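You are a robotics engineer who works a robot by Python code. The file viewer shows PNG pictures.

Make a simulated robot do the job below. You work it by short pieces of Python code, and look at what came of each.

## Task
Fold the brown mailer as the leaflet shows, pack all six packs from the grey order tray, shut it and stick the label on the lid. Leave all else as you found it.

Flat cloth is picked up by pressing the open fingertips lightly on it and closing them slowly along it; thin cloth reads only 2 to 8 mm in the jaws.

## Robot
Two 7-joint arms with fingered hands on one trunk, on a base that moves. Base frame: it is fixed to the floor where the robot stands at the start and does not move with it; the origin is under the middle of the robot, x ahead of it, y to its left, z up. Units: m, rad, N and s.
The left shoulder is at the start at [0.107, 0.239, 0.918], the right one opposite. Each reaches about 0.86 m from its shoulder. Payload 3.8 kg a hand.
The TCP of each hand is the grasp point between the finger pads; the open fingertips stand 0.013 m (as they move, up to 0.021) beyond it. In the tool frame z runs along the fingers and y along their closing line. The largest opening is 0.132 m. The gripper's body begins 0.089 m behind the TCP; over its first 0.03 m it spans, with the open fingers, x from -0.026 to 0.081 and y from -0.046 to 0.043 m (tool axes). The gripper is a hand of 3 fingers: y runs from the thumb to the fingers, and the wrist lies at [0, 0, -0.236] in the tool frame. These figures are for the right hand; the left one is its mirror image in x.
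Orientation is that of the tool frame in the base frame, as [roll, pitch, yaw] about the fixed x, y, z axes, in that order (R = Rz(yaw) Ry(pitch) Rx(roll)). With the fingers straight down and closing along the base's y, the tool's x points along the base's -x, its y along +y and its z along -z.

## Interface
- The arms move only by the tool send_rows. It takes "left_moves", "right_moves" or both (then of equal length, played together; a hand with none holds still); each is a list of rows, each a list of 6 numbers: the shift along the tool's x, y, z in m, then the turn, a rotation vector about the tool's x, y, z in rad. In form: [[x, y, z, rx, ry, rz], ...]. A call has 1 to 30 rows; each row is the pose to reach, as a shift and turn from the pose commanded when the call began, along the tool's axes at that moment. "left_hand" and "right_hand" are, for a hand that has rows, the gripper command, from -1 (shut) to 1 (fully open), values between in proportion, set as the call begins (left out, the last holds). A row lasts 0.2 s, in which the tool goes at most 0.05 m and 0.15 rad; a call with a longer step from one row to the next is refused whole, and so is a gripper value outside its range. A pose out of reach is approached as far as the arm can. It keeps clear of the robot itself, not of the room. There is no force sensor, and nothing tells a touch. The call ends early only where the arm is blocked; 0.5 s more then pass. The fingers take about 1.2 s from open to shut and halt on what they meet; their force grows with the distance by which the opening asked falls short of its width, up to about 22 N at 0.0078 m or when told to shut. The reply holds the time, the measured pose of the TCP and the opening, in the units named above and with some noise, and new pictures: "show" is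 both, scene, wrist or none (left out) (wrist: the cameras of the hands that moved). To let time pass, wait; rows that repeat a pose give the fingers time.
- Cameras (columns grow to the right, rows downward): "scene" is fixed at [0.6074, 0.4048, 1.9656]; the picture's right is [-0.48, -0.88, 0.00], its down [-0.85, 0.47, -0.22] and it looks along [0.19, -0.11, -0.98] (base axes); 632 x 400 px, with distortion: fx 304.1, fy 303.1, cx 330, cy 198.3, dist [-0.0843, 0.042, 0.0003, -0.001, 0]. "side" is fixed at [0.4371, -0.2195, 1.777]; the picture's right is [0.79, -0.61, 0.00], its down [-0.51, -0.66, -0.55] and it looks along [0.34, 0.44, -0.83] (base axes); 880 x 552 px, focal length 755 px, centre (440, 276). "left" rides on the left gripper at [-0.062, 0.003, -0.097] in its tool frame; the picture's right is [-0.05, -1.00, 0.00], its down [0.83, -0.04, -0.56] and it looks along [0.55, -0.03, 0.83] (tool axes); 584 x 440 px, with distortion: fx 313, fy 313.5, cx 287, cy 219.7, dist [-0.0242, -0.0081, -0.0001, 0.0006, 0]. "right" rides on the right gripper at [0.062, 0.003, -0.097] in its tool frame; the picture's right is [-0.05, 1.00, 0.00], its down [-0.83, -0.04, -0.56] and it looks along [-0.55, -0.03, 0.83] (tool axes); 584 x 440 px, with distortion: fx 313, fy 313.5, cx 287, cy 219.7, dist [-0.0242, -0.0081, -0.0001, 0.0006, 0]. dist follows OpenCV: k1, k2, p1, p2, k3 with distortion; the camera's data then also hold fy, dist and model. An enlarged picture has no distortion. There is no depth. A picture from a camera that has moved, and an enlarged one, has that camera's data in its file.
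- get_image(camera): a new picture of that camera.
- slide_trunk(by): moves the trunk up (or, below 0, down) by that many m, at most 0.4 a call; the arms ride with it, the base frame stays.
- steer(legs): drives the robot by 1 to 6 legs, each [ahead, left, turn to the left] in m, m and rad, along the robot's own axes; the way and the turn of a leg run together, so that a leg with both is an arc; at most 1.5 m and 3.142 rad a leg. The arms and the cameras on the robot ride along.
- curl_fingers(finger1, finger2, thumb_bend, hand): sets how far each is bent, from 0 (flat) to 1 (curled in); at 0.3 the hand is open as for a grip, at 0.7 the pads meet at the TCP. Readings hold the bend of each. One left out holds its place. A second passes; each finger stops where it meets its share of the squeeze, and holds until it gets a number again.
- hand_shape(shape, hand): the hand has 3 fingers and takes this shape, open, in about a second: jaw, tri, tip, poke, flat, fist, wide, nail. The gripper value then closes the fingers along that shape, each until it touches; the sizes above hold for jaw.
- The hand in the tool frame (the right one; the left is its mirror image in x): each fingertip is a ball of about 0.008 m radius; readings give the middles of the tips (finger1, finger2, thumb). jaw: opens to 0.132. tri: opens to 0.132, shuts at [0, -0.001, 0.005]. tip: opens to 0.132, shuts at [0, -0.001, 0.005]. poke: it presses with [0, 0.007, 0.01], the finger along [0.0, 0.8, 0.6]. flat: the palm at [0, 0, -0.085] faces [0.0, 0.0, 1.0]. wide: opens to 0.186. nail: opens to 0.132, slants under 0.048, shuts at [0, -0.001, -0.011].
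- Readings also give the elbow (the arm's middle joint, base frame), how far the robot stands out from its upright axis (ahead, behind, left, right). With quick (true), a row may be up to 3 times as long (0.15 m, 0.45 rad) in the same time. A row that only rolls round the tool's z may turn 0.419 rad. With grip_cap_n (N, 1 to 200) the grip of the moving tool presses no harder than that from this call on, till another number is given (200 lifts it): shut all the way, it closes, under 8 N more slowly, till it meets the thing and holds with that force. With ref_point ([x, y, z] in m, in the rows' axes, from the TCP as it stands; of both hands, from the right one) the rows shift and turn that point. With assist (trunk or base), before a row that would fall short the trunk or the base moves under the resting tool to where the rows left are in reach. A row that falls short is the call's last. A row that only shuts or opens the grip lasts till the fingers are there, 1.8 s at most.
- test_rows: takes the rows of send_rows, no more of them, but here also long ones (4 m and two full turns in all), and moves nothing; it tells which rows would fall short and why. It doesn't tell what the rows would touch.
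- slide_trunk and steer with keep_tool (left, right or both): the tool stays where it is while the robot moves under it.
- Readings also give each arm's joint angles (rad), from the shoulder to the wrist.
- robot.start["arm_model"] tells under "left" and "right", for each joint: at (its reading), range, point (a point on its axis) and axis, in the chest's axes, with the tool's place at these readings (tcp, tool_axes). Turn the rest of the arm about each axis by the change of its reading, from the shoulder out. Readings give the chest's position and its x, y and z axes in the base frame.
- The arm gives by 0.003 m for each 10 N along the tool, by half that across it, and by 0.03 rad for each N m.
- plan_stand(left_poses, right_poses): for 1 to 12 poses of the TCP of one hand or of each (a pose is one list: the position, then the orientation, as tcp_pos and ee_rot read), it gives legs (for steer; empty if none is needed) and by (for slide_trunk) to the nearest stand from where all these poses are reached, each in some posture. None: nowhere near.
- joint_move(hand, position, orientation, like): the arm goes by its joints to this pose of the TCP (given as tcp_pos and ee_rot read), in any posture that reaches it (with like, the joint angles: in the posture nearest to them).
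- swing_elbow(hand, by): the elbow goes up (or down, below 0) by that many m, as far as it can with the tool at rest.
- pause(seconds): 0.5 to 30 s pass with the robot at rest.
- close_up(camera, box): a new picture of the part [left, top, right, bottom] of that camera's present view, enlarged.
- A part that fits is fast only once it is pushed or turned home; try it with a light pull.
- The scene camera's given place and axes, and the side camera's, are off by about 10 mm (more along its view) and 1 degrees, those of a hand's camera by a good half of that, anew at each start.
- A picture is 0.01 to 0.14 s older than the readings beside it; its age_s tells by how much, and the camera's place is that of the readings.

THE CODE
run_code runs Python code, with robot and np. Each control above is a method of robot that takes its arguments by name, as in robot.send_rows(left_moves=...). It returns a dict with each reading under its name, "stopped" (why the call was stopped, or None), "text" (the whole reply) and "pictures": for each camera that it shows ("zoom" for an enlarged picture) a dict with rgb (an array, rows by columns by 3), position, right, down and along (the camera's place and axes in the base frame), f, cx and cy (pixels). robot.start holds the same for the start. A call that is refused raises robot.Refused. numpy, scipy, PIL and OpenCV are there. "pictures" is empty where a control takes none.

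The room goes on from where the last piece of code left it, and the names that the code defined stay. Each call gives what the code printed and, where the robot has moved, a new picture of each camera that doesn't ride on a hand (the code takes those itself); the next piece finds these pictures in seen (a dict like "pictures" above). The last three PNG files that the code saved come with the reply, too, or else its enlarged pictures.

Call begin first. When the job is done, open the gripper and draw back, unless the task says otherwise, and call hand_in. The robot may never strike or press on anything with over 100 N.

Request:
begin()

```text
The code runs in /workdir/runs/start0.
t: 0.0
left_tcp_pos: [0.3211, 0.3366, 1.0374]
left_ee_rot: [-3.141, 0.0, 3.141]
left_width: 0.132
left_shape: jaw
left_bend: [0.3, 0.3, 0.3]
left_fingertips: [[-0.012, 0.0742, 0.0047], [0.012, 0.0748, 0.0054], [0.0005, -0.0746, 0.0038]]
left_joint angles: [1.145, 2.334, 0.227, 1.819, -0.648, 2.011, -0.894]
left_elbow: [0.1057, 0.4872, 1.1261]
right_tcp_pos: [0.3668, 0.0576, 1.008]
right_ee_rot: [-3.14, -0.001, 3.139]
right_width: 0.1318
right_shape: jaw
right_bend: [0.3, 0.3, 0.3]
right_fingertips: [[0.012, 0.0738, 0.0056], [-0.0119, 0.074, 0.0057], [-0.0004, -0.0745, 0.0042]]
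right_joint angles: [2.674, 0.569, -0.958, 1.532, 2.086, -2.011, 0.201]
right_elbow: [0.3964, -0.2025, 1.1025]
trunk travel left (down, up): [-0.225, 0.257]
robot x, y, heading: [-0.0008, -0.0021, -0.003]
stands out: [0.465, 0.301, 0.566, 0.296]
chest position: [0.0683, 0.0006, 0.9315]
chest axes: [[0.8015, 0.0, -0.598], [0.0, 1.0, 0.0], [0.598, 0.0, 0.8015]]
at 0 s; pictures: scene, side
```

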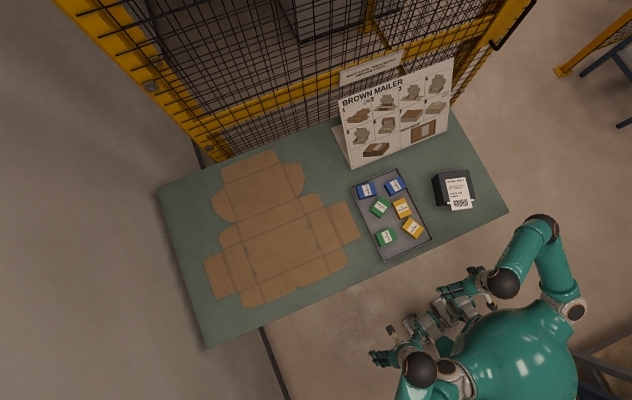

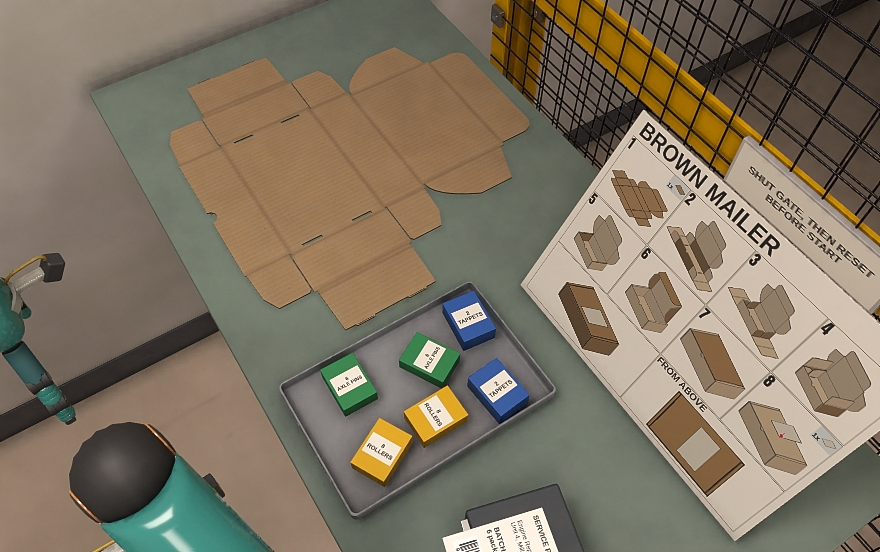

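```python
from PIL import Image
import cv2
def save(p,name):
    Image.fromarray(p['rgb']).save(name)
print(robot.start.keys())
r=robot.close_up(camera='side',box=[510,100,880,545]); save(r['pictures']['zoom'],'a.png'); print(r['text'])
r=robot.close_up(camera='scene',box=[330,50,470,175]); save(r['pictures']['zoom'],'b.png')
r=robot.close_up(camera='side',box=[150,30,550,350]); save(r['pictures']['zoom'],'c.png')
print(robot.start['arm_model'])
```

```text
dict_keys(['stopped', 'text', 't', 'left_tcp_pos', 'left_ee_rot', 'left_width', 'left_shape', 'left_bend', 'left_fingertips', 'left_joint angles', 'left_elbow', 'right_tcp_pos', 'right_ee_rot', 'right_width', 'right_shape', 'right_bend', 'right_fingertips', 'right_joint angles', 'right_elbow', 'trunk travel left (down, up)', 'robot x, y, heading', 'stands out', 'chest position', 'chest axes', 'pictures', 'arm_model'])
1.24 times; it has an f, cx and cy of its own
{'left': {'at': [1.14563, 2.33385, 0.22759, 1.81811, -0.64664, 2.00992, -0.89326], 'range': [[-1.15192, 2.96706], [-0.40143, 2.56563], [-2.56563, 2.56563], [0.03491, 2.51327], [-2.86234, 2.86234], [-2.00713, 2.00713], [-3.00197, 3.00197]], 'point': [[0.02, 0.1739, 0.0], [0.0386, 0.2394, 0.0114], [-0.0008, 0.3168, 0.054], [-0.0861, 0.486, 0.18], [-0.0666, 0.4522, 0.2717], [-0.0037, 0.3374, 0.4261], [0.0292, 0.3374, 0.382]], 'axis': [[0.0, -0.9553, -0.2955], [0.4125, -0.2692, 0.8703], [0.4069, -0.8003, -0.4404], [0.8871, 0.4612, -0.0185], [-0.3109, 0.5674, -0.7625], [0.5024, 0.7791, 0.3749], [-0.598, 0.0, 0.8015]], 'slides': [False, False, False, False, False, False, False], 'tcp': [0.1376, 0.3374, 0.2366], 'tool_axes': [[-0.8015, -0.0001, -0.598], [0.0, 1.0, -0.0001], [0.598, 0.0, -0.8015]]}, 'right': {'at': [2.67332, 0.56845, -0.95888, 1.53222, 2.08532, -2.00992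, 0.20001], 'range': [[-1.15192, 2.96706], [-0.40143, 2.56563], [-2.56563, 2.56563], [0.03491, 2.51327], [-2.86234, 2.86234], [-2.00713, 2.00713], [-3.00197, 3.00197]], 'point': [[0.02, -0.1739, 0.0], [0.0292, -0.2315, 0.0369], [0.0713, -0.2314, 0.124], [0.1573, -0.205, 0.333], [0.1327, -0.1215, 0.3817], [0.0523, 0.0581, 0.4291], [0.0852, 0.0581, 0.385]], 'axis': [[0.0, -0.9553, 0.2955], [0.8923, -0.1334, -0.4312], [0.4352, 0.0009, 0.9003], [-0.7992, -0.4602, 0.3867], [-0.3975, 0.8872, 0.2342], [0.7858, 0.1974, 0.5861], [0.5978, 0.0002, -0.8016]], 'slides': [False, False, False, False, False, False, False], 'tcp': [0.1936, 0.0581, 0.2397], 'tool_axes': [[-0.8016, 0.0014, -0.5978], [0.001, 1.0, 0.001], [0.5978, 0.0002, -0.8016]]}}
at 0 s; pictures: a.png, b.png, c.png
```

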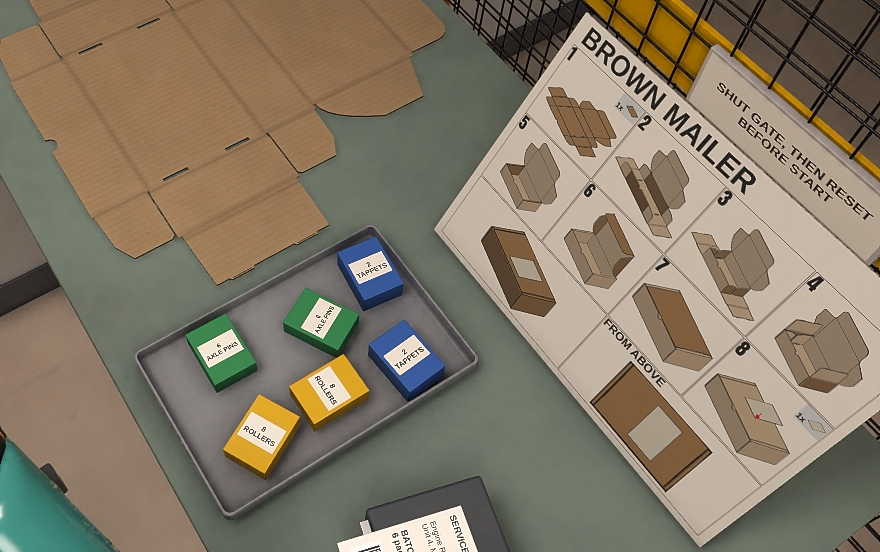

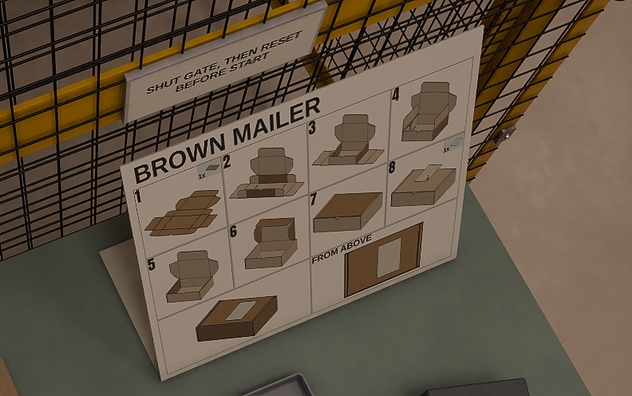

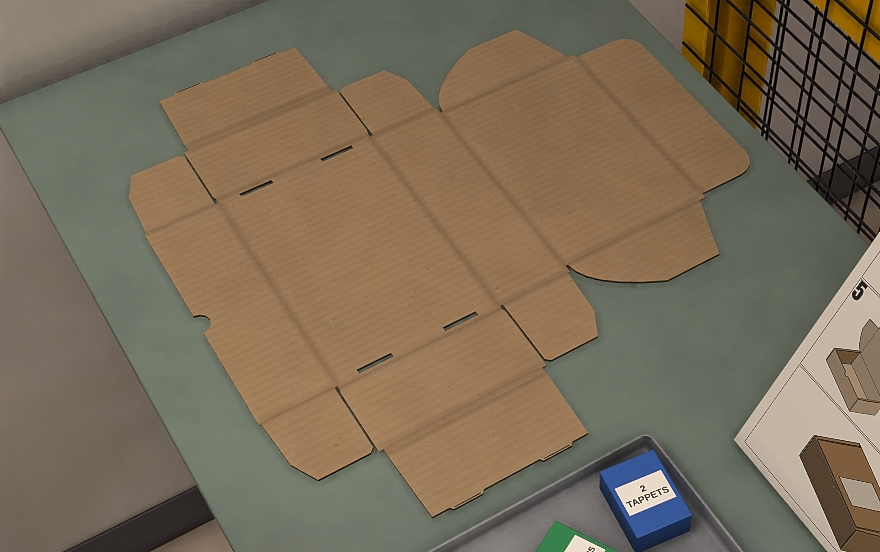

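```python
def zoom(cam,box):
    r=robot.close_up(camera=cam,box=box); return r['pictures']['zoom']
def rot(img,ang,sc=1.0):
    return np.array(Image.fromarray(img).rotate(ang,resample=Image.BICUBIC,expand=True))
z=zoom('side',[590,145,750,305]); print(z['rgb'].shape, z['f'])
Image.fromarray(rot(z['rgb'],40)).save('a.png')
z=zoom('side',[720,260,880,430]); Image.fromarray(rot(z['rgb'],40)).save('b.png')
z=zoom('side',[560,200,720,360]); Image.fromarray(rot(z['rgb'],40)).save('c.png')
```

```text
(552, 880, 3) 2603.9
at 0 s; pictures: a.png, b.png, c.png
```

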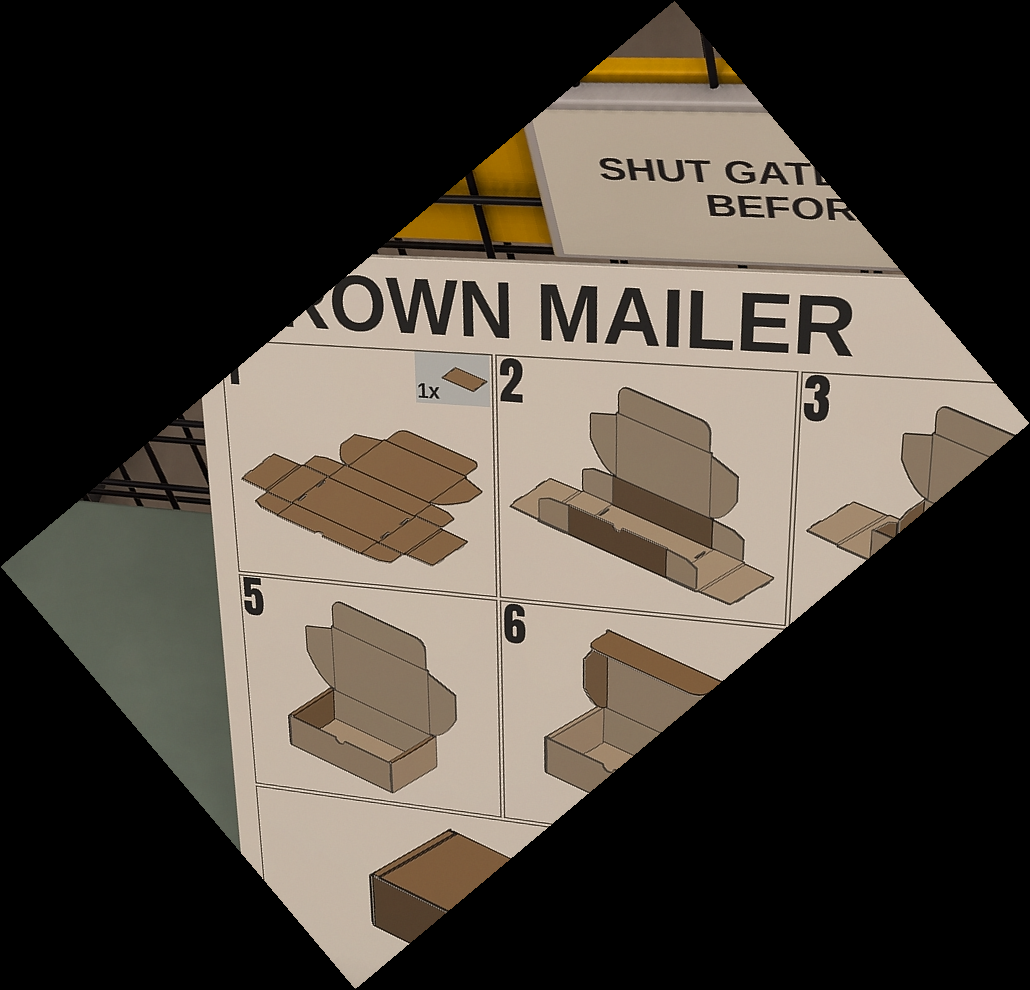

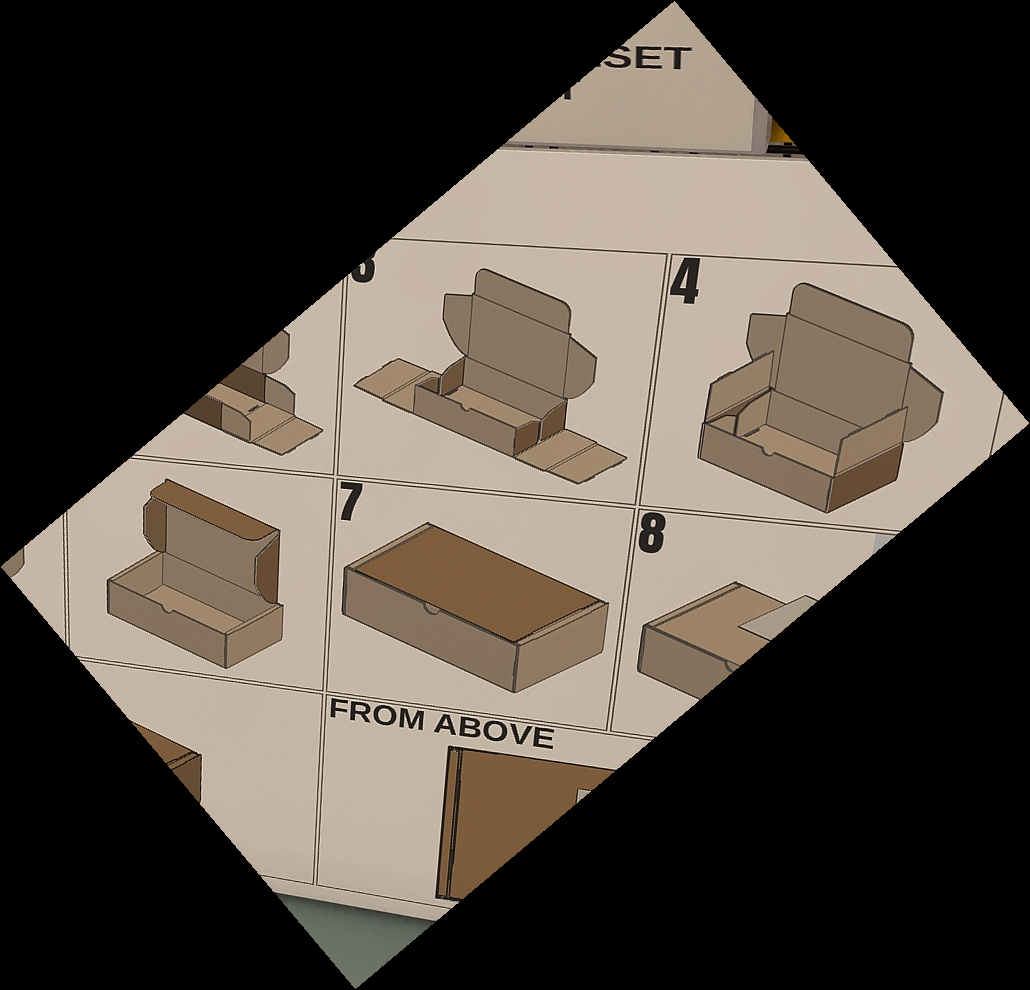

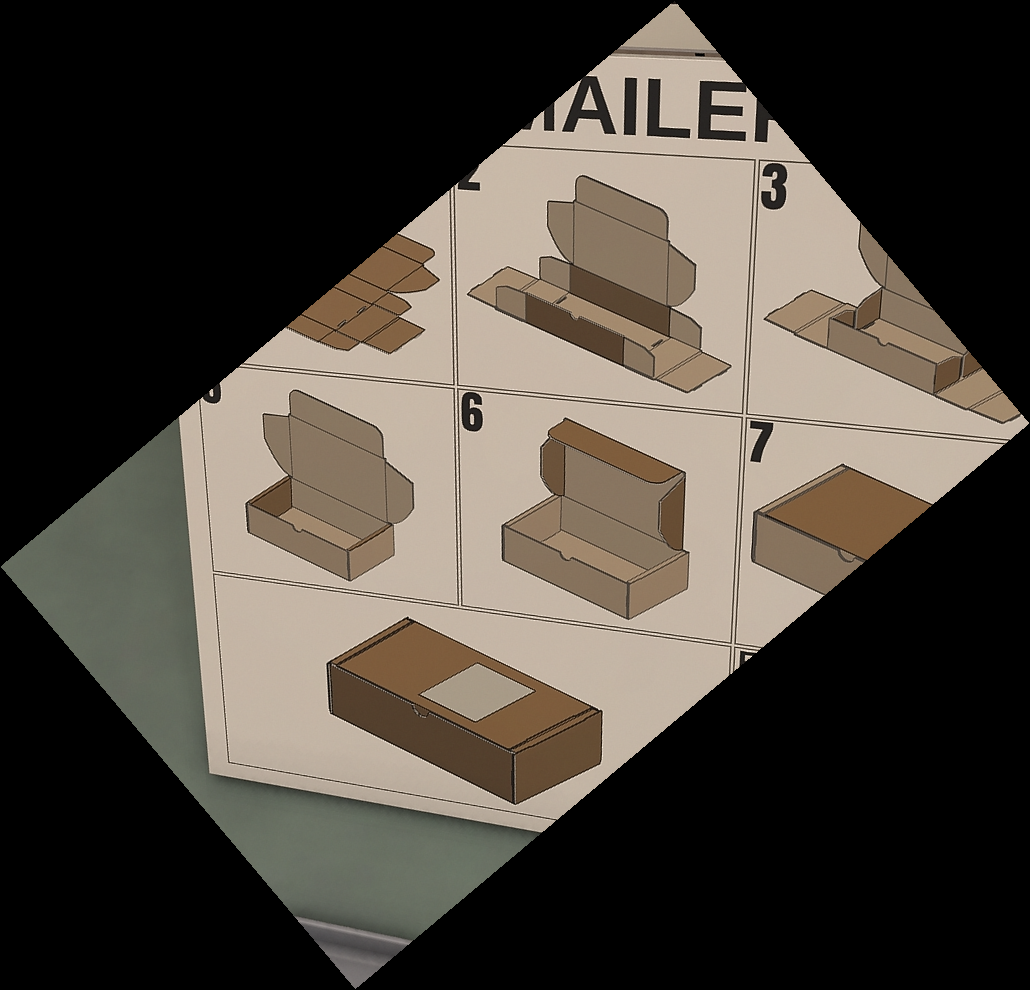

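```python
z=zoom('side',[640,350,860,520]); Image.fromarray(rot(z['rgb'],40)).save('a.png')
z=zoom('scene',[415,150,500,225]); save(z,'b.png')
z=zoom('side',[400,440,640,552]); save(z,'c.png')
for k,p in robot.start['pictures'].items(): print(k,{a:b for a,b in p.items() if a!='rgb'})
```

```text
scene {'position': array([0.6074, 0.4048, 1.9656]), 'right': array([-0.484, -0.875,  0.   ]), 'down': array([-0.8535,  0.4721, -0.2204]), 'along': array([ 0.1928, -0.1067, -0.9754]), 'f': 304.1, 'cx': 330.0, 'cy': 198.3, 'fy': 303.1, 'dist': array([-0.0843,  0.042 ,  0.0003, -0.001 ,  0.    ]), 'model': 'radial', 'age_s': 0.1}
right {'position': array([0.3039, 0.0608, 1.106 ]), 'right': array([ 5.350e-02,  9.986e-01, -1.000e-04]), 'down': array([ 0.8307, -0.0445,  0.5549]), 'along': array([ 0.554 , -0.0298, -0.8319]), 'f': 313.0, 'cx': 287.0, 'cy': 219.7, 'fy': 313.5, 'dist': array([-0.0242, -0.0081, -0.0001,  0.0006,  0.    ]), 'model': 'radial', 'age_s': 0.126}
left {'position': array([0.3827, 0.341 , 1.1359]), 'right': array([ 5.250e-02, -9.986e-01,  6.000e-04]), 'down': array([-0.8295, -0.0433,  0.5567]), 'along': array([-0.556 , -0.0297, -0.8307]), 'f': 313.0, 'cx': 287.0, 'cy': 219.7, 'fy': 313.5, 'dist': array([-0.0242, -0.0081, -0.0001,  0.0006,  0.    ]), 'model': 'radial', 'age_s': 0.106}
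side {'position': array([ 0.4371, -0.2195,  1.777 ]), 'right': array([ 0.7911, -0.6117,  0.    ]), 'down': array([-0.5107, -0.6605, -0.5504]), 'along': array([ 0.3367,  0.4354, -0.8349]), 'f': 754.7, 'cx': 440.0, 'cy': 276.0, 'age_s': 0.097}
at 0 s; pictures: a.png, b.png, c.png
```

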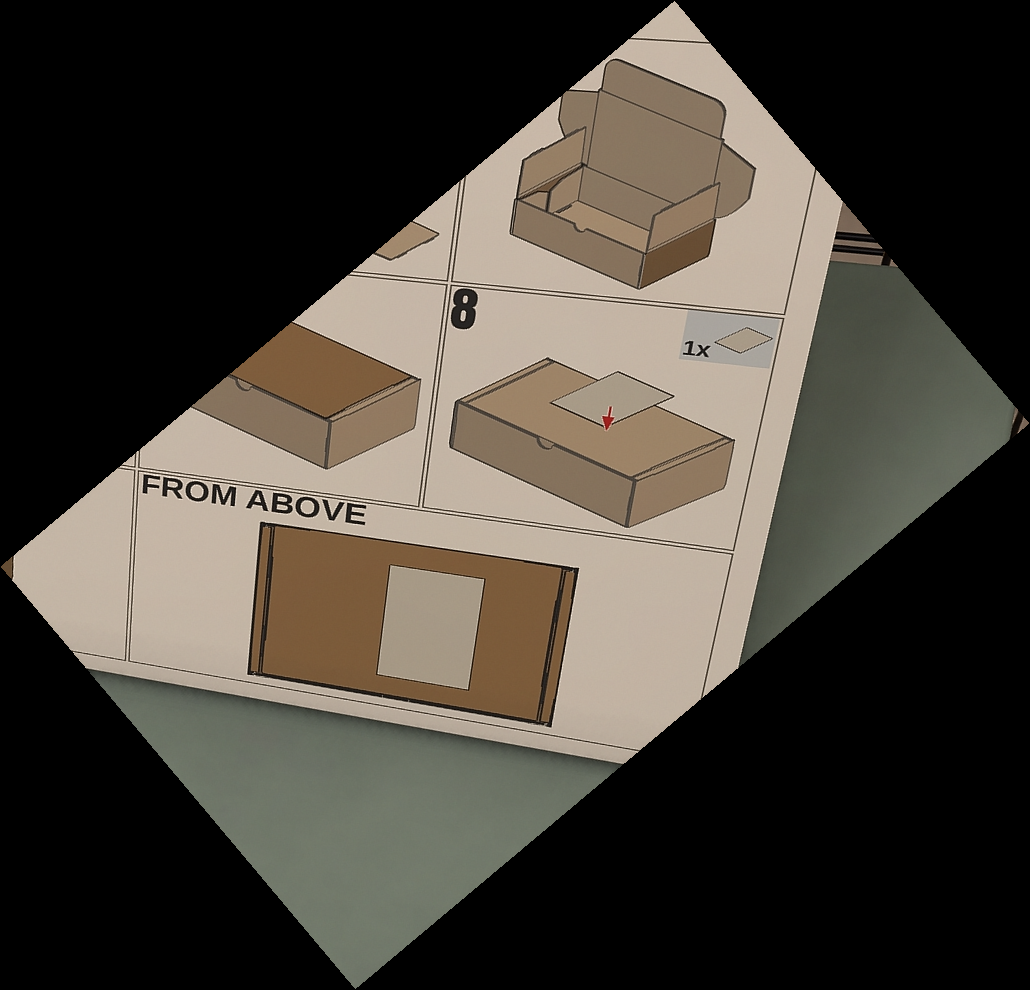

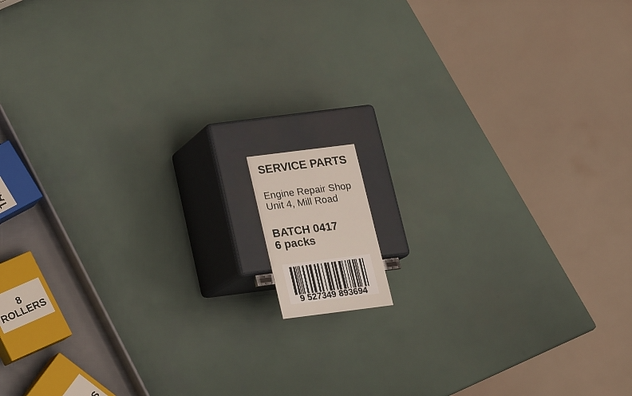

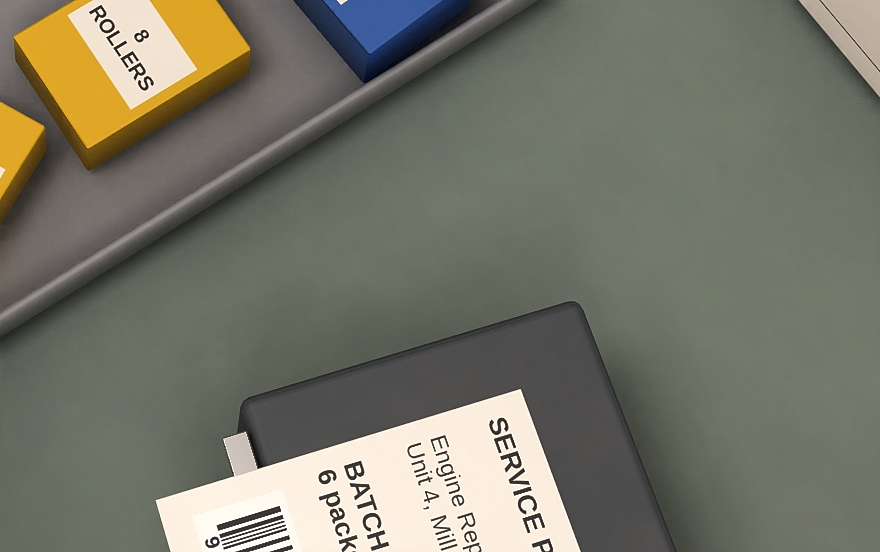

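```python
from scipy.spatial.transform import Rotation as Rot
np.set_printoptions(precision=4,suppress=True,linewidth=150)
def ray(p,u,v):
    fx=p['f']; fy=p.get('fy',fx)
    if 'dist' in p and p.get('dist') is not None:
        K=np.array([[fx,0,p['cx']],[0,fy,p['cy']],[0,0,1]])
        x,y=cv2.undistortPoints(np.array([[[u,v]]],float),K,np.array(p['dist'],float))[0,0]
    else:
        x=(u-p['cx'])/fx; y=(v-p['cy'])/fy
    d=np.array(p['along'])+x*np.array(p['right'])+y*np.array(p['down'])
    return np.array(p['position']),d/np.linalg.norm(d)
def onz(p,u,v,z):
    o,d=ray(p,u,v); return o+d*(z-o[2])/d[2]
def proj(p,X):
    X=np.atleast_2d(np.array(X,float))-np.array(p['position'])
    c=np.stack([X@np.array(p['right']),X@np.array(p['down']),X@np.array(p['along'])],1)
    fx=p['f']; fy=p.get('fy',fx)
    K=np.array([[fx,0,p['cx']],[0,fy,p['cy']],[0,0,1]])
    d=np.array(p['dist'],float) if p.get('dist') is not None else np.zeros(5)
    return cv2.projectPoints(c,np.zeros(3),np.zeros(3),K,d)[0][:,0]
def tri(*obs):
    A=np.zeros((3,3));b=np.zeros(3);rs=[]
    for p,u,v in obs:
        o,d=ray(p,u,v);M=np.eye(3)-np.outer(d,d);A+=M;b+=M@o;rs.append((o,M))
    X=np.linalg.solve(A,b)
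    return X,[round(float(np.linalg.norm(M@(X-o))),4) for o,M in rs]
zs=zoom('side',[150,30,550,350]); zc=zoom('scene',[190,140,370,315])
save(zs,'a.png'); 
Image.fromarray(zc['rgb']).resize((1264,800),Image.BICUBIC).save('b.png')
print({a:b for a,b in zc.items() if a!='rgb'})
Image.fromarray(np.hstack([robot.start['pictures']['left']['rgb'],robot.start['pictures']['right']['rgb']])).save('c.png')
```

```text
{'position': array([0.6074, 0.4048, 1.9656]), 'right': array([-0.484, -0.875,  0.   ]), 'down': array([-0.8535,  0.4721, -0.2204]), 'along': array([ 0.1928, -0.1067, -0.9754]), 'f': 669.9, 'cx': 429.1, 'cy': 131.2, 'age_s': 0.1}
at 0 s; pictures: a.png, b.png, c.png
```

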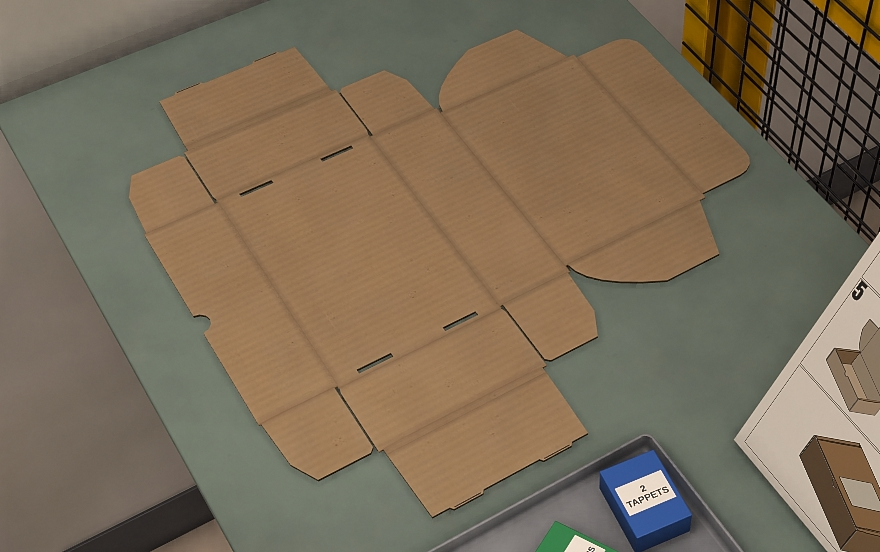

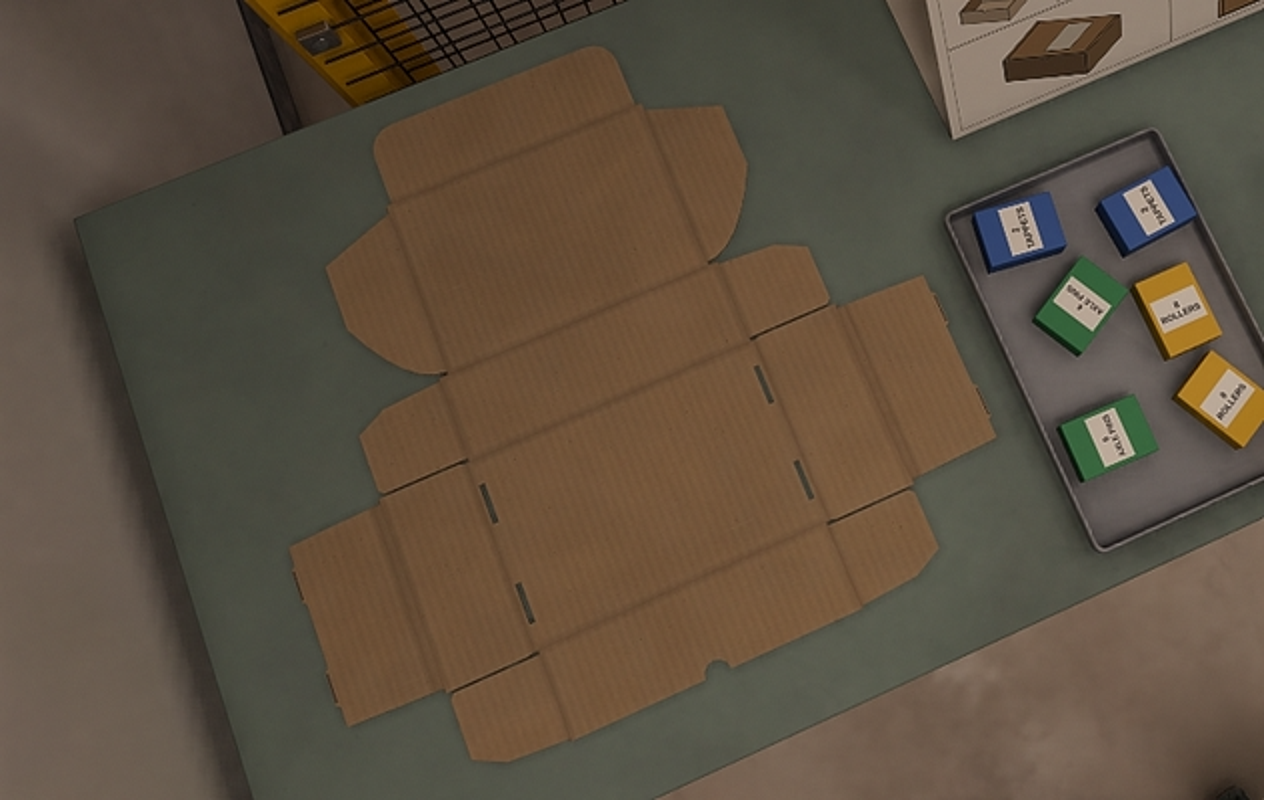

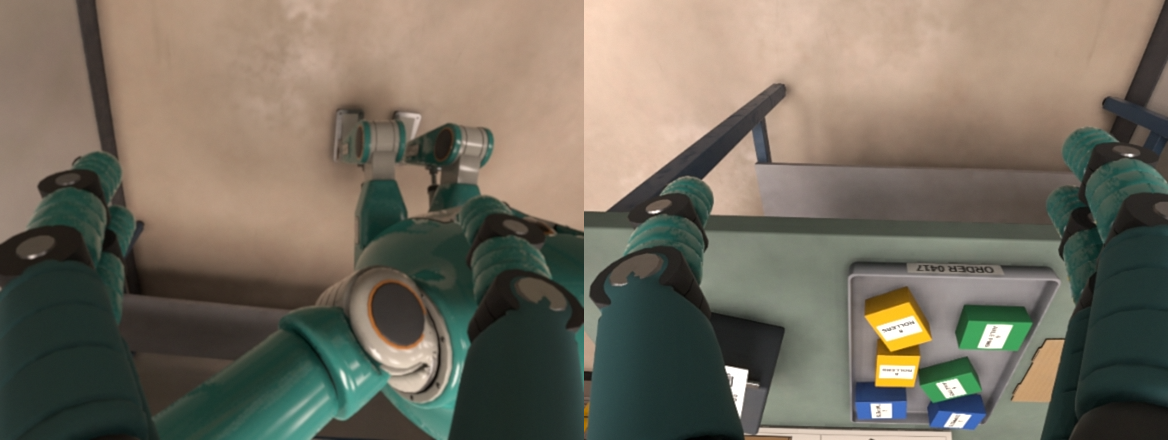

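```python
pairs={'FL':((215,202),(538,652)),'BL':((371,135),(466,461)),'BR':((502,306),(751,339)),'FR':((337,387),(829,523)),
'lidL':((441,110),(445,374)),'lidR':((568,266),(710,262)),'rollRF':((433,517),(996,436)),'rollRB':((587,433),(923,276)),
'rollLF':((160,101),(349,725)),'rollLB':((295,47),(290,548)),'wingR':((718,254),(722,106)),'wingL':((518,30),(327,268))}
P={}
for k,(a,b) in pairs.items():
    X,e=tri((zs,*a),(zc,b[0]/2-.25,b[1]/2-.25));P[k]=X;print(k,X,e)
sc=robot.start['pictures']['scene'];sd=robot.start['pictures']['side']
print(tri((sd,90,94),(sc,207,349)))
for uv in [(207,349),(155,189),(510,211),(451,110)]: print(onz(sc,*uv,0.76))
```

```text
FL [0.6697 0.654  0.8864] [0.0008, 0.0008]
BL [0.8302 0.6401 0.8861] [0.0005, 0.0005]
BR [0.8083 0.3942 0.8838] [0.0003, 0.0003]
FR [0.6485 0.4092 0.8829] [0.0009, 0.0009]
lidL [0.9009 0.6244 0.8892] [0.0005, 0.0005]
lidR [0.8809 0.3939 0.8858] [0.0001, 0.0001]
rollRF [0.6437 0.2581 0.879 ] [0.0007, 0.0007]
rollRB [0.7868 0.2448 0.882 ] [0.0007, 0.0007]
rollLF [0.6913 0.8036 0.8884] [0.0008, 0.0008]
rollLB [0.8348 0.7892 0.8898] [0.0006, 0.0006]
wingR [0.9958 0.3223 0.8864] [0.0004, 0.0004]
wingL [1.0273 0.6718 0.8905] [0.0004, 0.0004]
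(array([0.5606, 0.9043, 0.8772]), [0.0046, 0.0046])
[0.5605 0.9568 0.76  ]
[1.2356 0.8947 0.76  ]
[ 0.438  -0.3528  0.76  ]
[ 0.9386 -0.3934  0.76  ]
at 0 s; pictures: none, as the robot has not moved
```

```python
r=robot.slide_trunk(by=0.2); print(r['text'])
z=zoom('scene',[350,250,510,390]); save(z,'a.png')
```

```text
t: 3.0
left_tcp_pos: [0.3224, 0.3371, 1.2375]
left_ee_rot: [3.14, -0.006, -3.141]
left_width: 0.132
left_shape: jaw
left_bend: [0.3, 0.3, 0.3]
left_fingertips: [[-0.012, 0.0742, 0.0047], [0.012, 0.0748, 0.0054], [0.0005, -0.0746, 0.0038]]
left_joint angles: [0.518, 2.363, 0.407, 1.693, -0.672, 1.908, -1.028]
left_elbow: [0.0794, 0.4632, 1.3526]
right_tcp_pos: [0.3677, 0.0575, 1.2066]
right_ee_rot: [-3.14, -0.004, 3.141]
right_width: 0.1318
right_shape: jaw
right_bend: [0.3, 0.3, 0.3]
right_fingertips: [[0.012, 0.0738, 0.0056], [-0.0119, 0.074, 0.0057], [-0.0004, -0.0745, 0.0042]]
right_joint angles: [2.374, 0.52, -0.956, 1.4, 2.019, -2.012, 0.03]
right_elbow: [0.3473, -0.2057, 1.3056]
trunk travel left (down, up): [-0.425, 0.057]
robot x, y, heading: [-0.0007, -0.0021, -0.003]
stands out: [0.435, 0.28, 0.542, 0.297]
chest position: [0.0239, -0.0008, 1.1276]
chest axes: [[0.9385, -0.0001, -0.3453], [0.0, 1.0, -0.0001], [0.3453, 0.0, 0.9385]]
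at 3 s; pictures: scene, side, a.png
```

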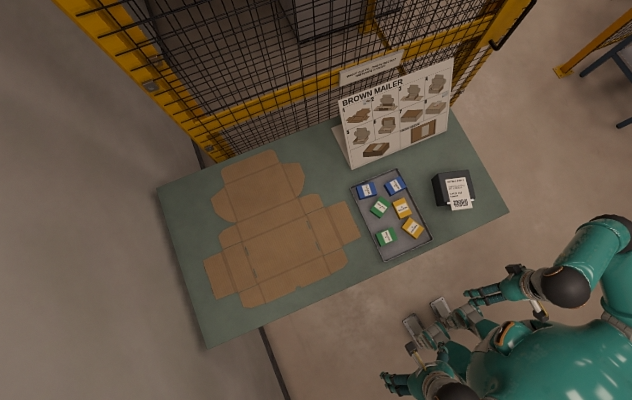

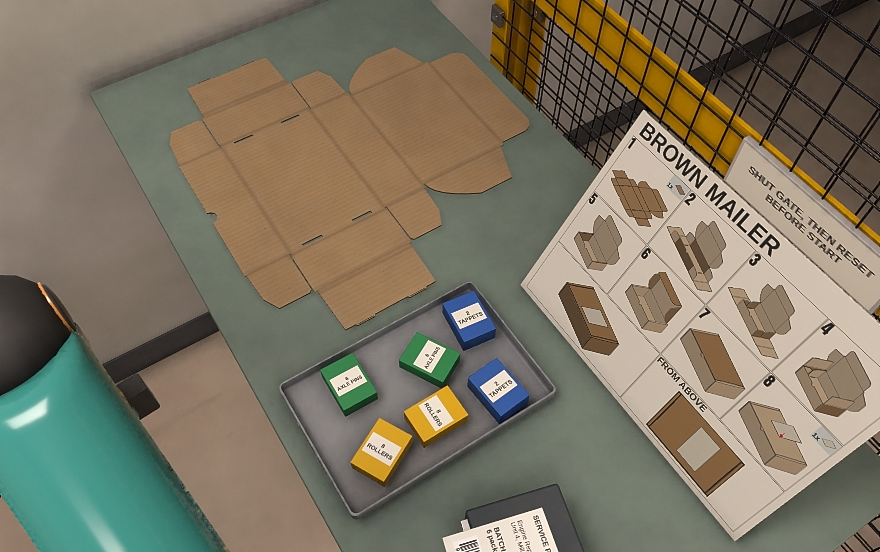

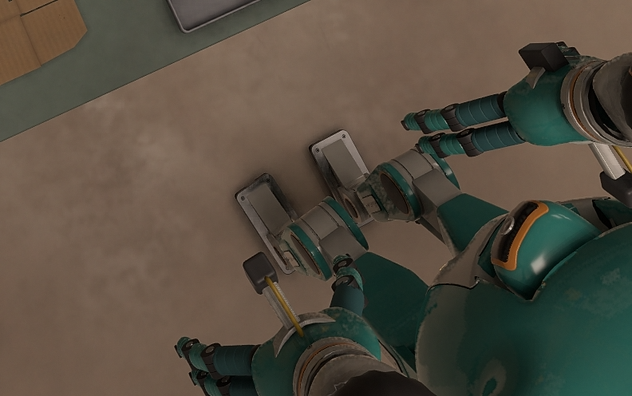

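```python
for uv in [(259,328),(284,398),(265,328),(292,398)]: print('base',onz(sc,*uv,0.0),onz(sc,*uv,0.1))
for uv in [(105,372),(215,322),(112,385),(218,335)]: print('side',onz(sd,*uv,0.0),onz(sd,*uv,0.1))
print(tri((sd,160,345),(sc,262,340)))
for uv in [(207,349),(155,189),(510,211),(451,110)]: print('table',onz(sc,*uv,0.882))
for uv in [(90,94),(340,550),(430,2),(330,2),(590,165)]: print('table s',onz(sd,*uv,0.882))
r=robot.get_image(camera='left'); save(r['pictures']['left'],'a.png')
r=robot.get_image(camera='right'); save(r['pictures']['right'],'b.png')
```

```text
base [0.4901 0.9673 0.    ] [0.496  0.9386 0.1   ]
base [0.0628 1.0164 0.    ] [0.0905 0.9852 0.1   ]
base [0.4725 0.9347 0.    ] [0.4794 0.9077 0.1   ]
base [0.0401 0.9747 0.    ] [0.069  0.9457 0.1   ]
side [0.2811 1.0037 0.    ] [0.2899 0.9349 0.1   ]
side [0.5798 0.9622 0.    ] [0.5717 0.8957 0.1   ]
side [0.2799 0.9579 0.    ] [0.2888 0.8916 0.1   ]
side [0.5668 0.9215 0.    ] [0.5595 0.8573 0.1   ]
(array([0.4255, 0.9744, 0.0237]), [0.0049, 0.0049])
table [0.5652 0.9009 0.882 ]
table [1.172  0.8451 0.882 ]
table [ 0.4551 -0.2762  0.882 ]
table [ 0.905  -0.3126  0.882 ]
table s [0.5556 0.9001 0.882 ]
table s [0.4773 0.0198 0.882 ]
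table s [1.1581 0.7435 0.882 ]
table s [1.0104 0.8577 0.882 ]
table s [1.1126 0.2684 0.882 ]
at 3 s; pictures: a.png, b.png
```

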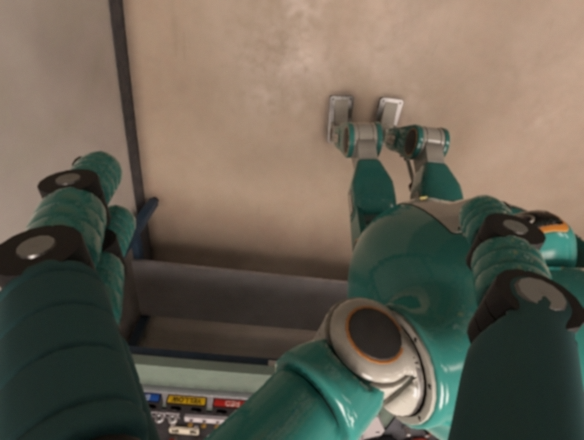

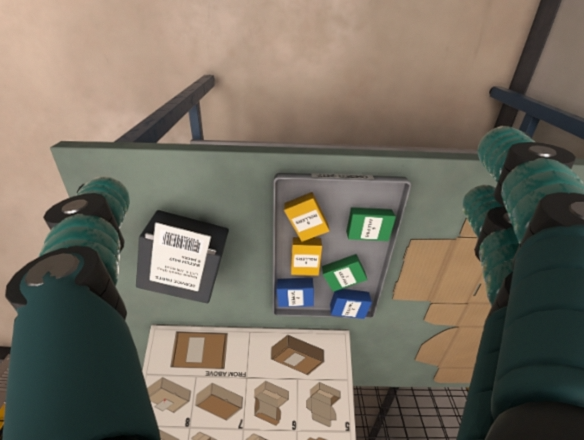

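```python
from scipy.optimize import least_squares
AM=robot.start['arm_model']
def fk(hand,q,full=False):
    m=AM[hand]; R=np.eye(3); t=np.zeros(3); pts=[]
    for i in range(7):
        a=np.array(m['axis'][i],float);a/=np.linalg.norm(a);p=np.array(m['point'][i])
        pts.append(R@p+t)
        Ri=Rot.from_rotvec(a*(q[i]-m['at'][i])).as_matrix()
        t=R@(p-Ri@p)+t; R=R@Ri
    Rt=R@np.array(m['tool_axes']).T
    pos=R@np.array(m['tcp'])+t
    return (pos,Rt,np.array(pts)) if full else (pos,Rt)
S={}
def upd(r):
    for k,v in r.items():
        if k not in('pictures','text'): S[k]=v
    return r
r=upd(robot.pause(seconds=0.5))
def chest(): return np.array(S['chest position']),np.array(S['chest axes']).T
def meas(h): return np.array(S[h+'_tcp_pos']),Rot.from_euler('xyz',S[h+'_ee_rot']).as_matrix()
for h in('left','right'):
    c,C=chest(); p,R,pts=fk(h,S[h+'_joint angles'],True)
    print(c+C@p,meas(h)[0],Rot.from_matrix((C@R).T@meas(h)[1]).as_rotvec(),c+C@pts[3],S[h+'_elbow'])
    print(c+pts@C.T)
    p,R,pts=fk(h,np.zeros(7),True); print('zero',p,R,pts)
```

```text
[0.321  0.3364 1.238 ] [0.3221 0.3367 1.2389] [-0.0009 -0.0005 -0.0007] [0.0783 0.4616 1.3554] [0.0793, 0.4619, 1.356]
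[[0.0423 0.173  1.1208]
 [0.0526 0.2412 1.1197]
 [0.0531 0.3109 1.1868]
 [0.0783 0.4616 1.3554]
 [0.1585 0.4349 1.4083]
 [0.3224 0.3362 1.4744]
 [0.3221 0.3362 1.4194]]
zero [ 0.02    0.2429 -0.8563] [[-0.0001  1.      0.    ]
 [ 1.      0.0001 -0.    ]
 [-0.     -0.     -1.    ]] [[ 0.02    0.1739  0.    ]
 [ 0.02    0.2429 -0.    ]
 [ 0.0199  0.243  -0.0968]
 [ 0.0496  0.2429 -0.3224]
 [ 0.02    0.2429 -0.4175]
 [ 0.0199  0.2429 -0.62  ]
 [ 0.02    0.2429 -0.675 ]]
[0.3674 0.0571 1.2077] [0.3687 0.0583 1.206 ] [ 0.0013  0.0008 -0.0004] [ 0.3485 -0.2072  1.3054] [0.349, -0.2042, 1.3073]
[[ 0.0423 -0.1748  1.1208]
 [ 0.0671 -0.2334  1.1474]
 [ 0.1531 -0.2337  1.1917]
 [ 0.3485 -0.2072  1.3054]
 [ 0.3728 -0.1258  1.3577]
 [ 0.3676  0.0572  1.444 ]
 [ 0.3676  0.0571  1.389 ]]
zero [ 0.0198 -0.243  -0.8564] [[ 0.0003  1.     -0.0002]
 [ 1.     -0.0003  0.0001]
 [ 0.0001 -0.0002 -1.    ]] [[ 0.02   -0.1739  0.    ]
 [ 0.02   -0.2429 -0.    ]
 [ 0.02   -0.2429 -0.0968]
 [ 0.0495 -0.2429 -0.3224]
 [ 0.0199 -0.2429 -0.4176]
 [ 0.0199 -0.243  -0.6201]
 [ 0.0198 -0.243  -0.6751]]
at 4 s; pictures: scene, side
```

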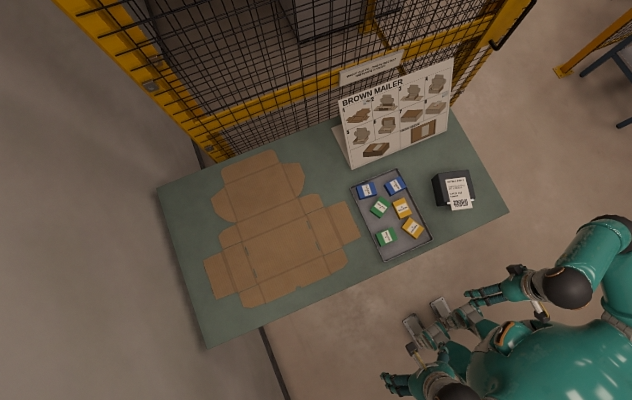

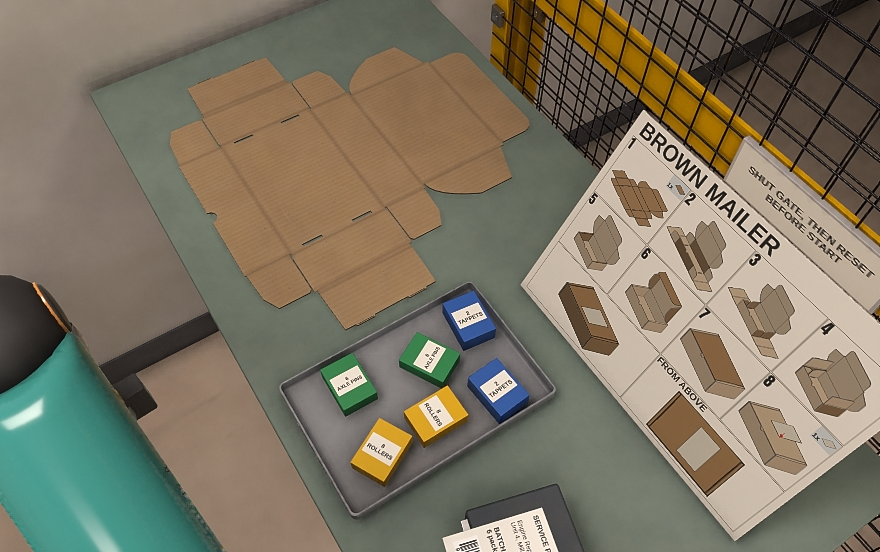

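```python
for b in [0,0.1,0.2,0.4,0.5,0.6,0.65]:
    r=upd(robot.curl_fingers(finger1=b,finger2=b,thumb_bend=b,hand='right')); print(b,r['right_bend'],r['right_fingertips'],r['right_width'])
for b in [0.7,0.8,0.9,1.0]:
    r=upd(robot.curl_fingers(finger1=b,finger2=b,thumb_bend=0.2,hand='right')); print(b,r['right_bend'],r['right_fingertips'])
ims=[]
for s in ['flat','poke','fist','wide','tip','nail','jaw']:
    r=upd(robot.hand_shape(shape=s,hand='right')); print(s,r['right_bend'],r['right_fingertips'],r['right_width'])
    ims.append(cv2.resize(robot.get_image(camera='right')['pictures']['right']['rgb'],(389,293)))
ims.append(ims[-1]*0)
Image.fromarray(np.vstack([np.hstack(ims[:4]),np.hstack(ims[4:])])).save('a.png')
```

```text
0 [0.02, 0.02, 0.0] [[0.0114, 0.1016, -0.0115], [-0.0128, 0.1019, -0.0118], [0.0, -0.096, -0.0091]] 0.1826
0.1 [0.1, 0.1, 0.12] [[0.0113, 0.0959, -0.0058], [-0.0117, 0.0943, -0.0062], [-0.0002, -0.0914, -0.0054]] 0.1719
0.2 [0.2, 0.2, 0.16] [[0.0127, 0.0848, 0.0001], [-0.0123, 0.0852, 0.0003], [0.0006, -0.086, -0.0013]] 0.1563
0.4 [0.36, 0.36, 0.31] [[0.0117, 0.0644, 0.0066], [-0.0124, 0.0633, 0.0061], [-0.0008, -0.0804, 0.0004]] 0.1308
0.5 [0.5, 0.5, 0.47] [[0.0125, 0.04, 0.0047], [-0.012, 0.0411, 0.0048], [-0.0002, -0.0527, 0.0067]] 0.0795
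0.6 [0.6, 0.6, 0.6] [[0.0121, 0.0245, 0.0057], [-0.0122, 0.0245, 0.0045], [-0.0004, -0.0258, 0.0037]] 0.037
0.65 [0.65, 0.65, 0.64] [[0.0122, 0.0162, 0.0044], [-0.0116, 0.0157, 0.0055], [0.0009, -0.0179, 0.0043]] 0.0212
0.7 [0.7, 0.7, 0.47] [[0.0124, 0.0074, 0.0045], [-0.0115, 0.008, 0.0056], [-0.0007, -0.0628, 0.0063]]
0.8 [0.8, 0.8, 0.31] [[0.0122, -0.0077, -0.0085], [-0.0117, -0.0084, -0.0078], [0.0004, -0.0805, 0.0024]]
0.9 [0.9, 0.9, 0.21] [[0.011, -0.0182, -0.0246], [-0.0113, -0.0185, -0.0248], [0.0007, -0.0846, -0.0015]]
1.0 [0.99, 0.99, 0.18] [[0.0116, -0.0214, -0.043], [-0.0121, -0.0228, -0.0433], [0.0007, -0.0846, -0.0015]]
flat [0.65, 0.65, 0.16] [[0.0116, 0.0097, 0.0139], [-0.0116, 0.01, 0.0141], [0.0, 0.0136, 0.0061]] 0.126
poke [0.73, 0.73, 1.0] [[0.0126, 0.0141, -0.0182], [-0.0115, 0.0143, -0.0171], [0.0004, 0.0275, -0.0117]] 0.0
fist [1.0, 1.0, 0.91] [[0.0121, -0.0352, -0.0749], [-0.0115, -0.036, -0.075], [-0.0001, 0.0088, -0.0044]] 0.0
wide [1.0, 1.0, 0.24] [[0.0122, -0.0542, -0.0549], [-0.0121, -0.0537, -0.0547], [-0.0003, -0.0565, 0.0102]] 0.063
tip [1.0, 1.0, 0.3] [[0.0123, -0.0581, -0.0531], [-0.013, -0.058, -0.053], [-0.0003, -0.0587, 0.0098]] 0.058
nail [1.0, 1.0, 0.3] [[0.0119, -0.0568, -0.0516], [-0.0111, -0.0568, -0.0524], [0.0001, -0.0568, 0.0109]] 0.058
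jaw [1.0, 1.0, 0.3] [[0.0119, -0.0568, -0.0516], [-0.0111, -0.0568, -0.0524], [0.0001, -0.0568, 0.0109]] 0.058
at 22 s; pictures: scene, side, a.png
```

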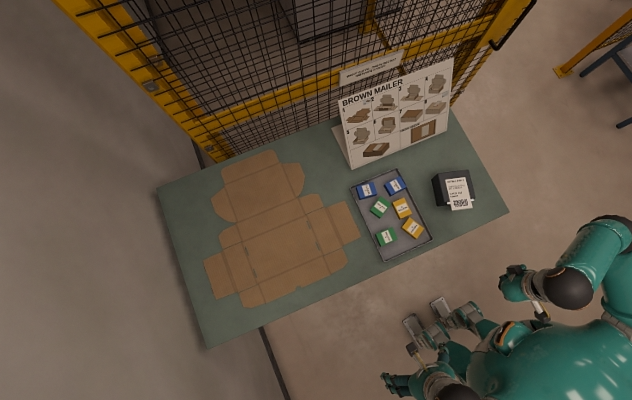

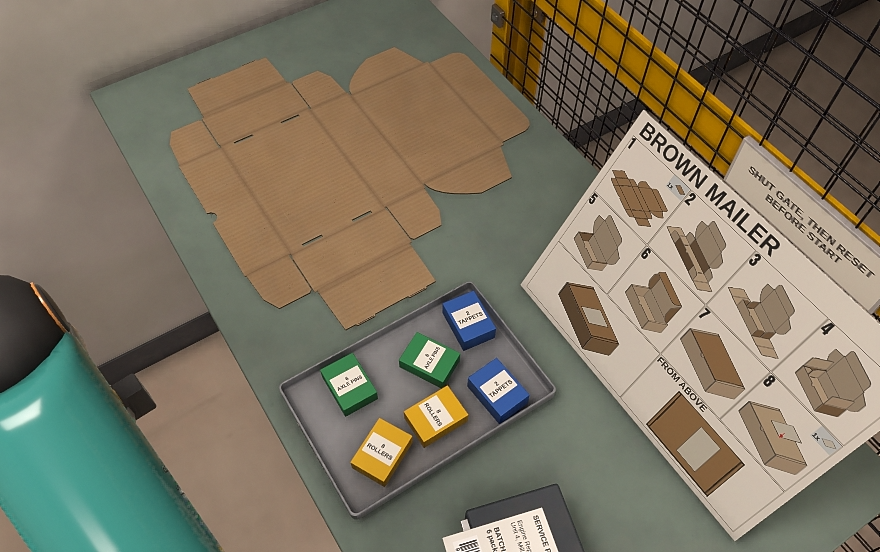

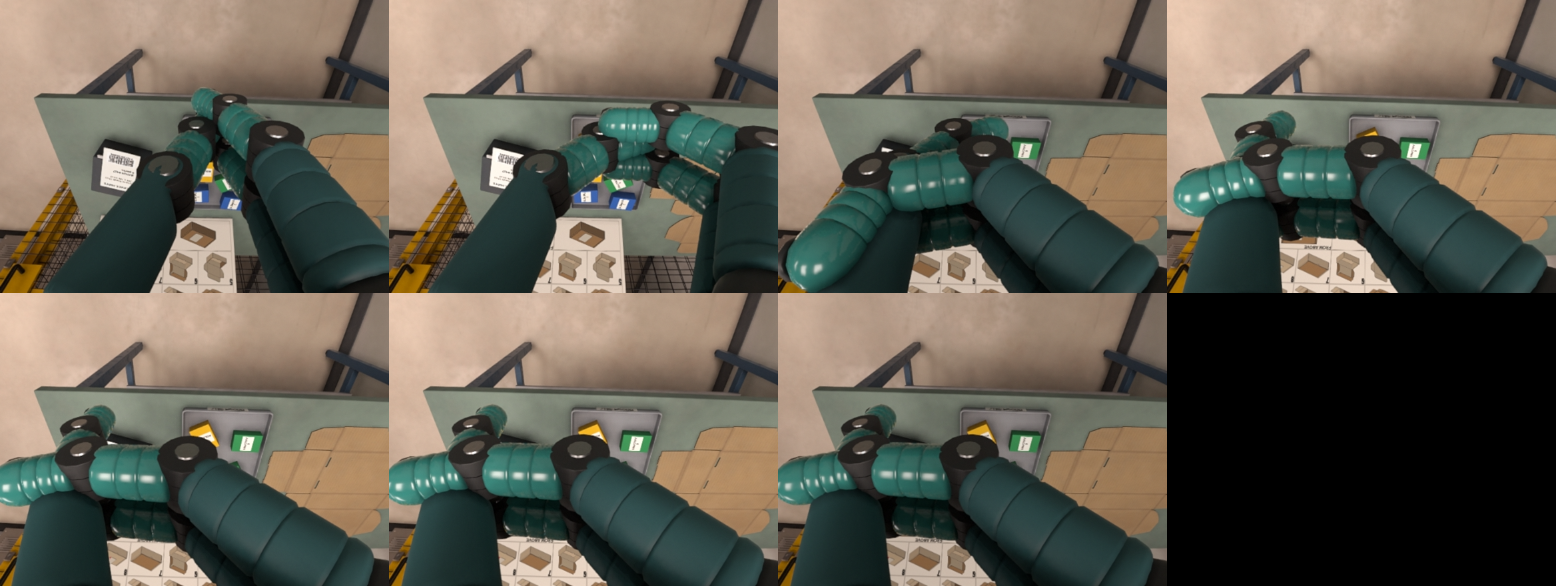

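```python
r=upd(robot.pause(seconds=1.5)); print(r['text'])
r=upd(robot.curl_fingers(finger1=0.3,finger2=0.3,hand='right')); print(r['stopped'],r['right_bend'],r['right_fingertips'],r['right_width'])
r=upd(robot.pause(seconds=1.5)); print(r['right_bend'],r['right_fingertips'],r['right_width'])
save(robot.get_image(camera='right')['pictures']['right'],'a.png')
save(zoom('scene',[470,250,570,320]),'b.png')
```

```text
t: 25.9
left_tcp_pos: [0.3205, 0.3385, 1.2392]
left_ee_rot: [3.14, -0.005, -3.141]
left_width: 0.132
left_shape: jaw
left_bend: [0.3, 0.3, 0.3]
left_fingertips: [[-0.012, 0.0742, 0.0047], [0.012, 0.0748, 0.0054], [0.0005, -0.0746, 0.0038]]
left_joint angles: [0.522, 2.363, 0.408, 1.691, -0.672, 1.909, -1.028]
left_elbow: [0.0793, 0.4619, 1.356]
right_tcp_pos: [0.3675, 0.059, 1.209]
right_ee_rot: [3.141, -0.002, 3.141]
right_width: 0.058
right_shape: jaw
right_bend: [1.0, 1.0, 0.3]
right_fingertips: [[0.0119, -0.0568, -0.0516], [-0.0111, -0.0568, -0.0524], [0.0001, -0.0568, 0.0109]]
right_joint angles: [2.375, 0.522, -0.956, 1.398, 2.019, -2.012, 0.03]
right_elbow: [0.3488, -0.2071, 1.303]
trunk travel left (down, up): [-0.425, 0.057]
robot x, y, heading: [-0.0008, -0.0021, -0.003]
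stands out: [0.433, 0.28, 0.542, 0.297]
chest position: [0.0239, 0.0, 1.1287]
chest axes: [[0.9387, 0.0, -0.3447], [0.0, 1.0, 0.0], [0.3447, 0.0, 0.9387]]
None [1.0, 1.0, 0.3] [[0.0112, -0.0565, -0.0575], [-0.0126, -0.0573, -0.057], [-0.0001, -0.0632, 0.0091]] 0.0529
[1.0, 1.0, 0.3] [[0.0115, -0.0566, -0.0579], [-0.0126, -0.0573, -0.057], [0.0002, -0.0646, 0.0088]] 0.0529
at 29 s; pictures: scene, side, a.png, b.png
```

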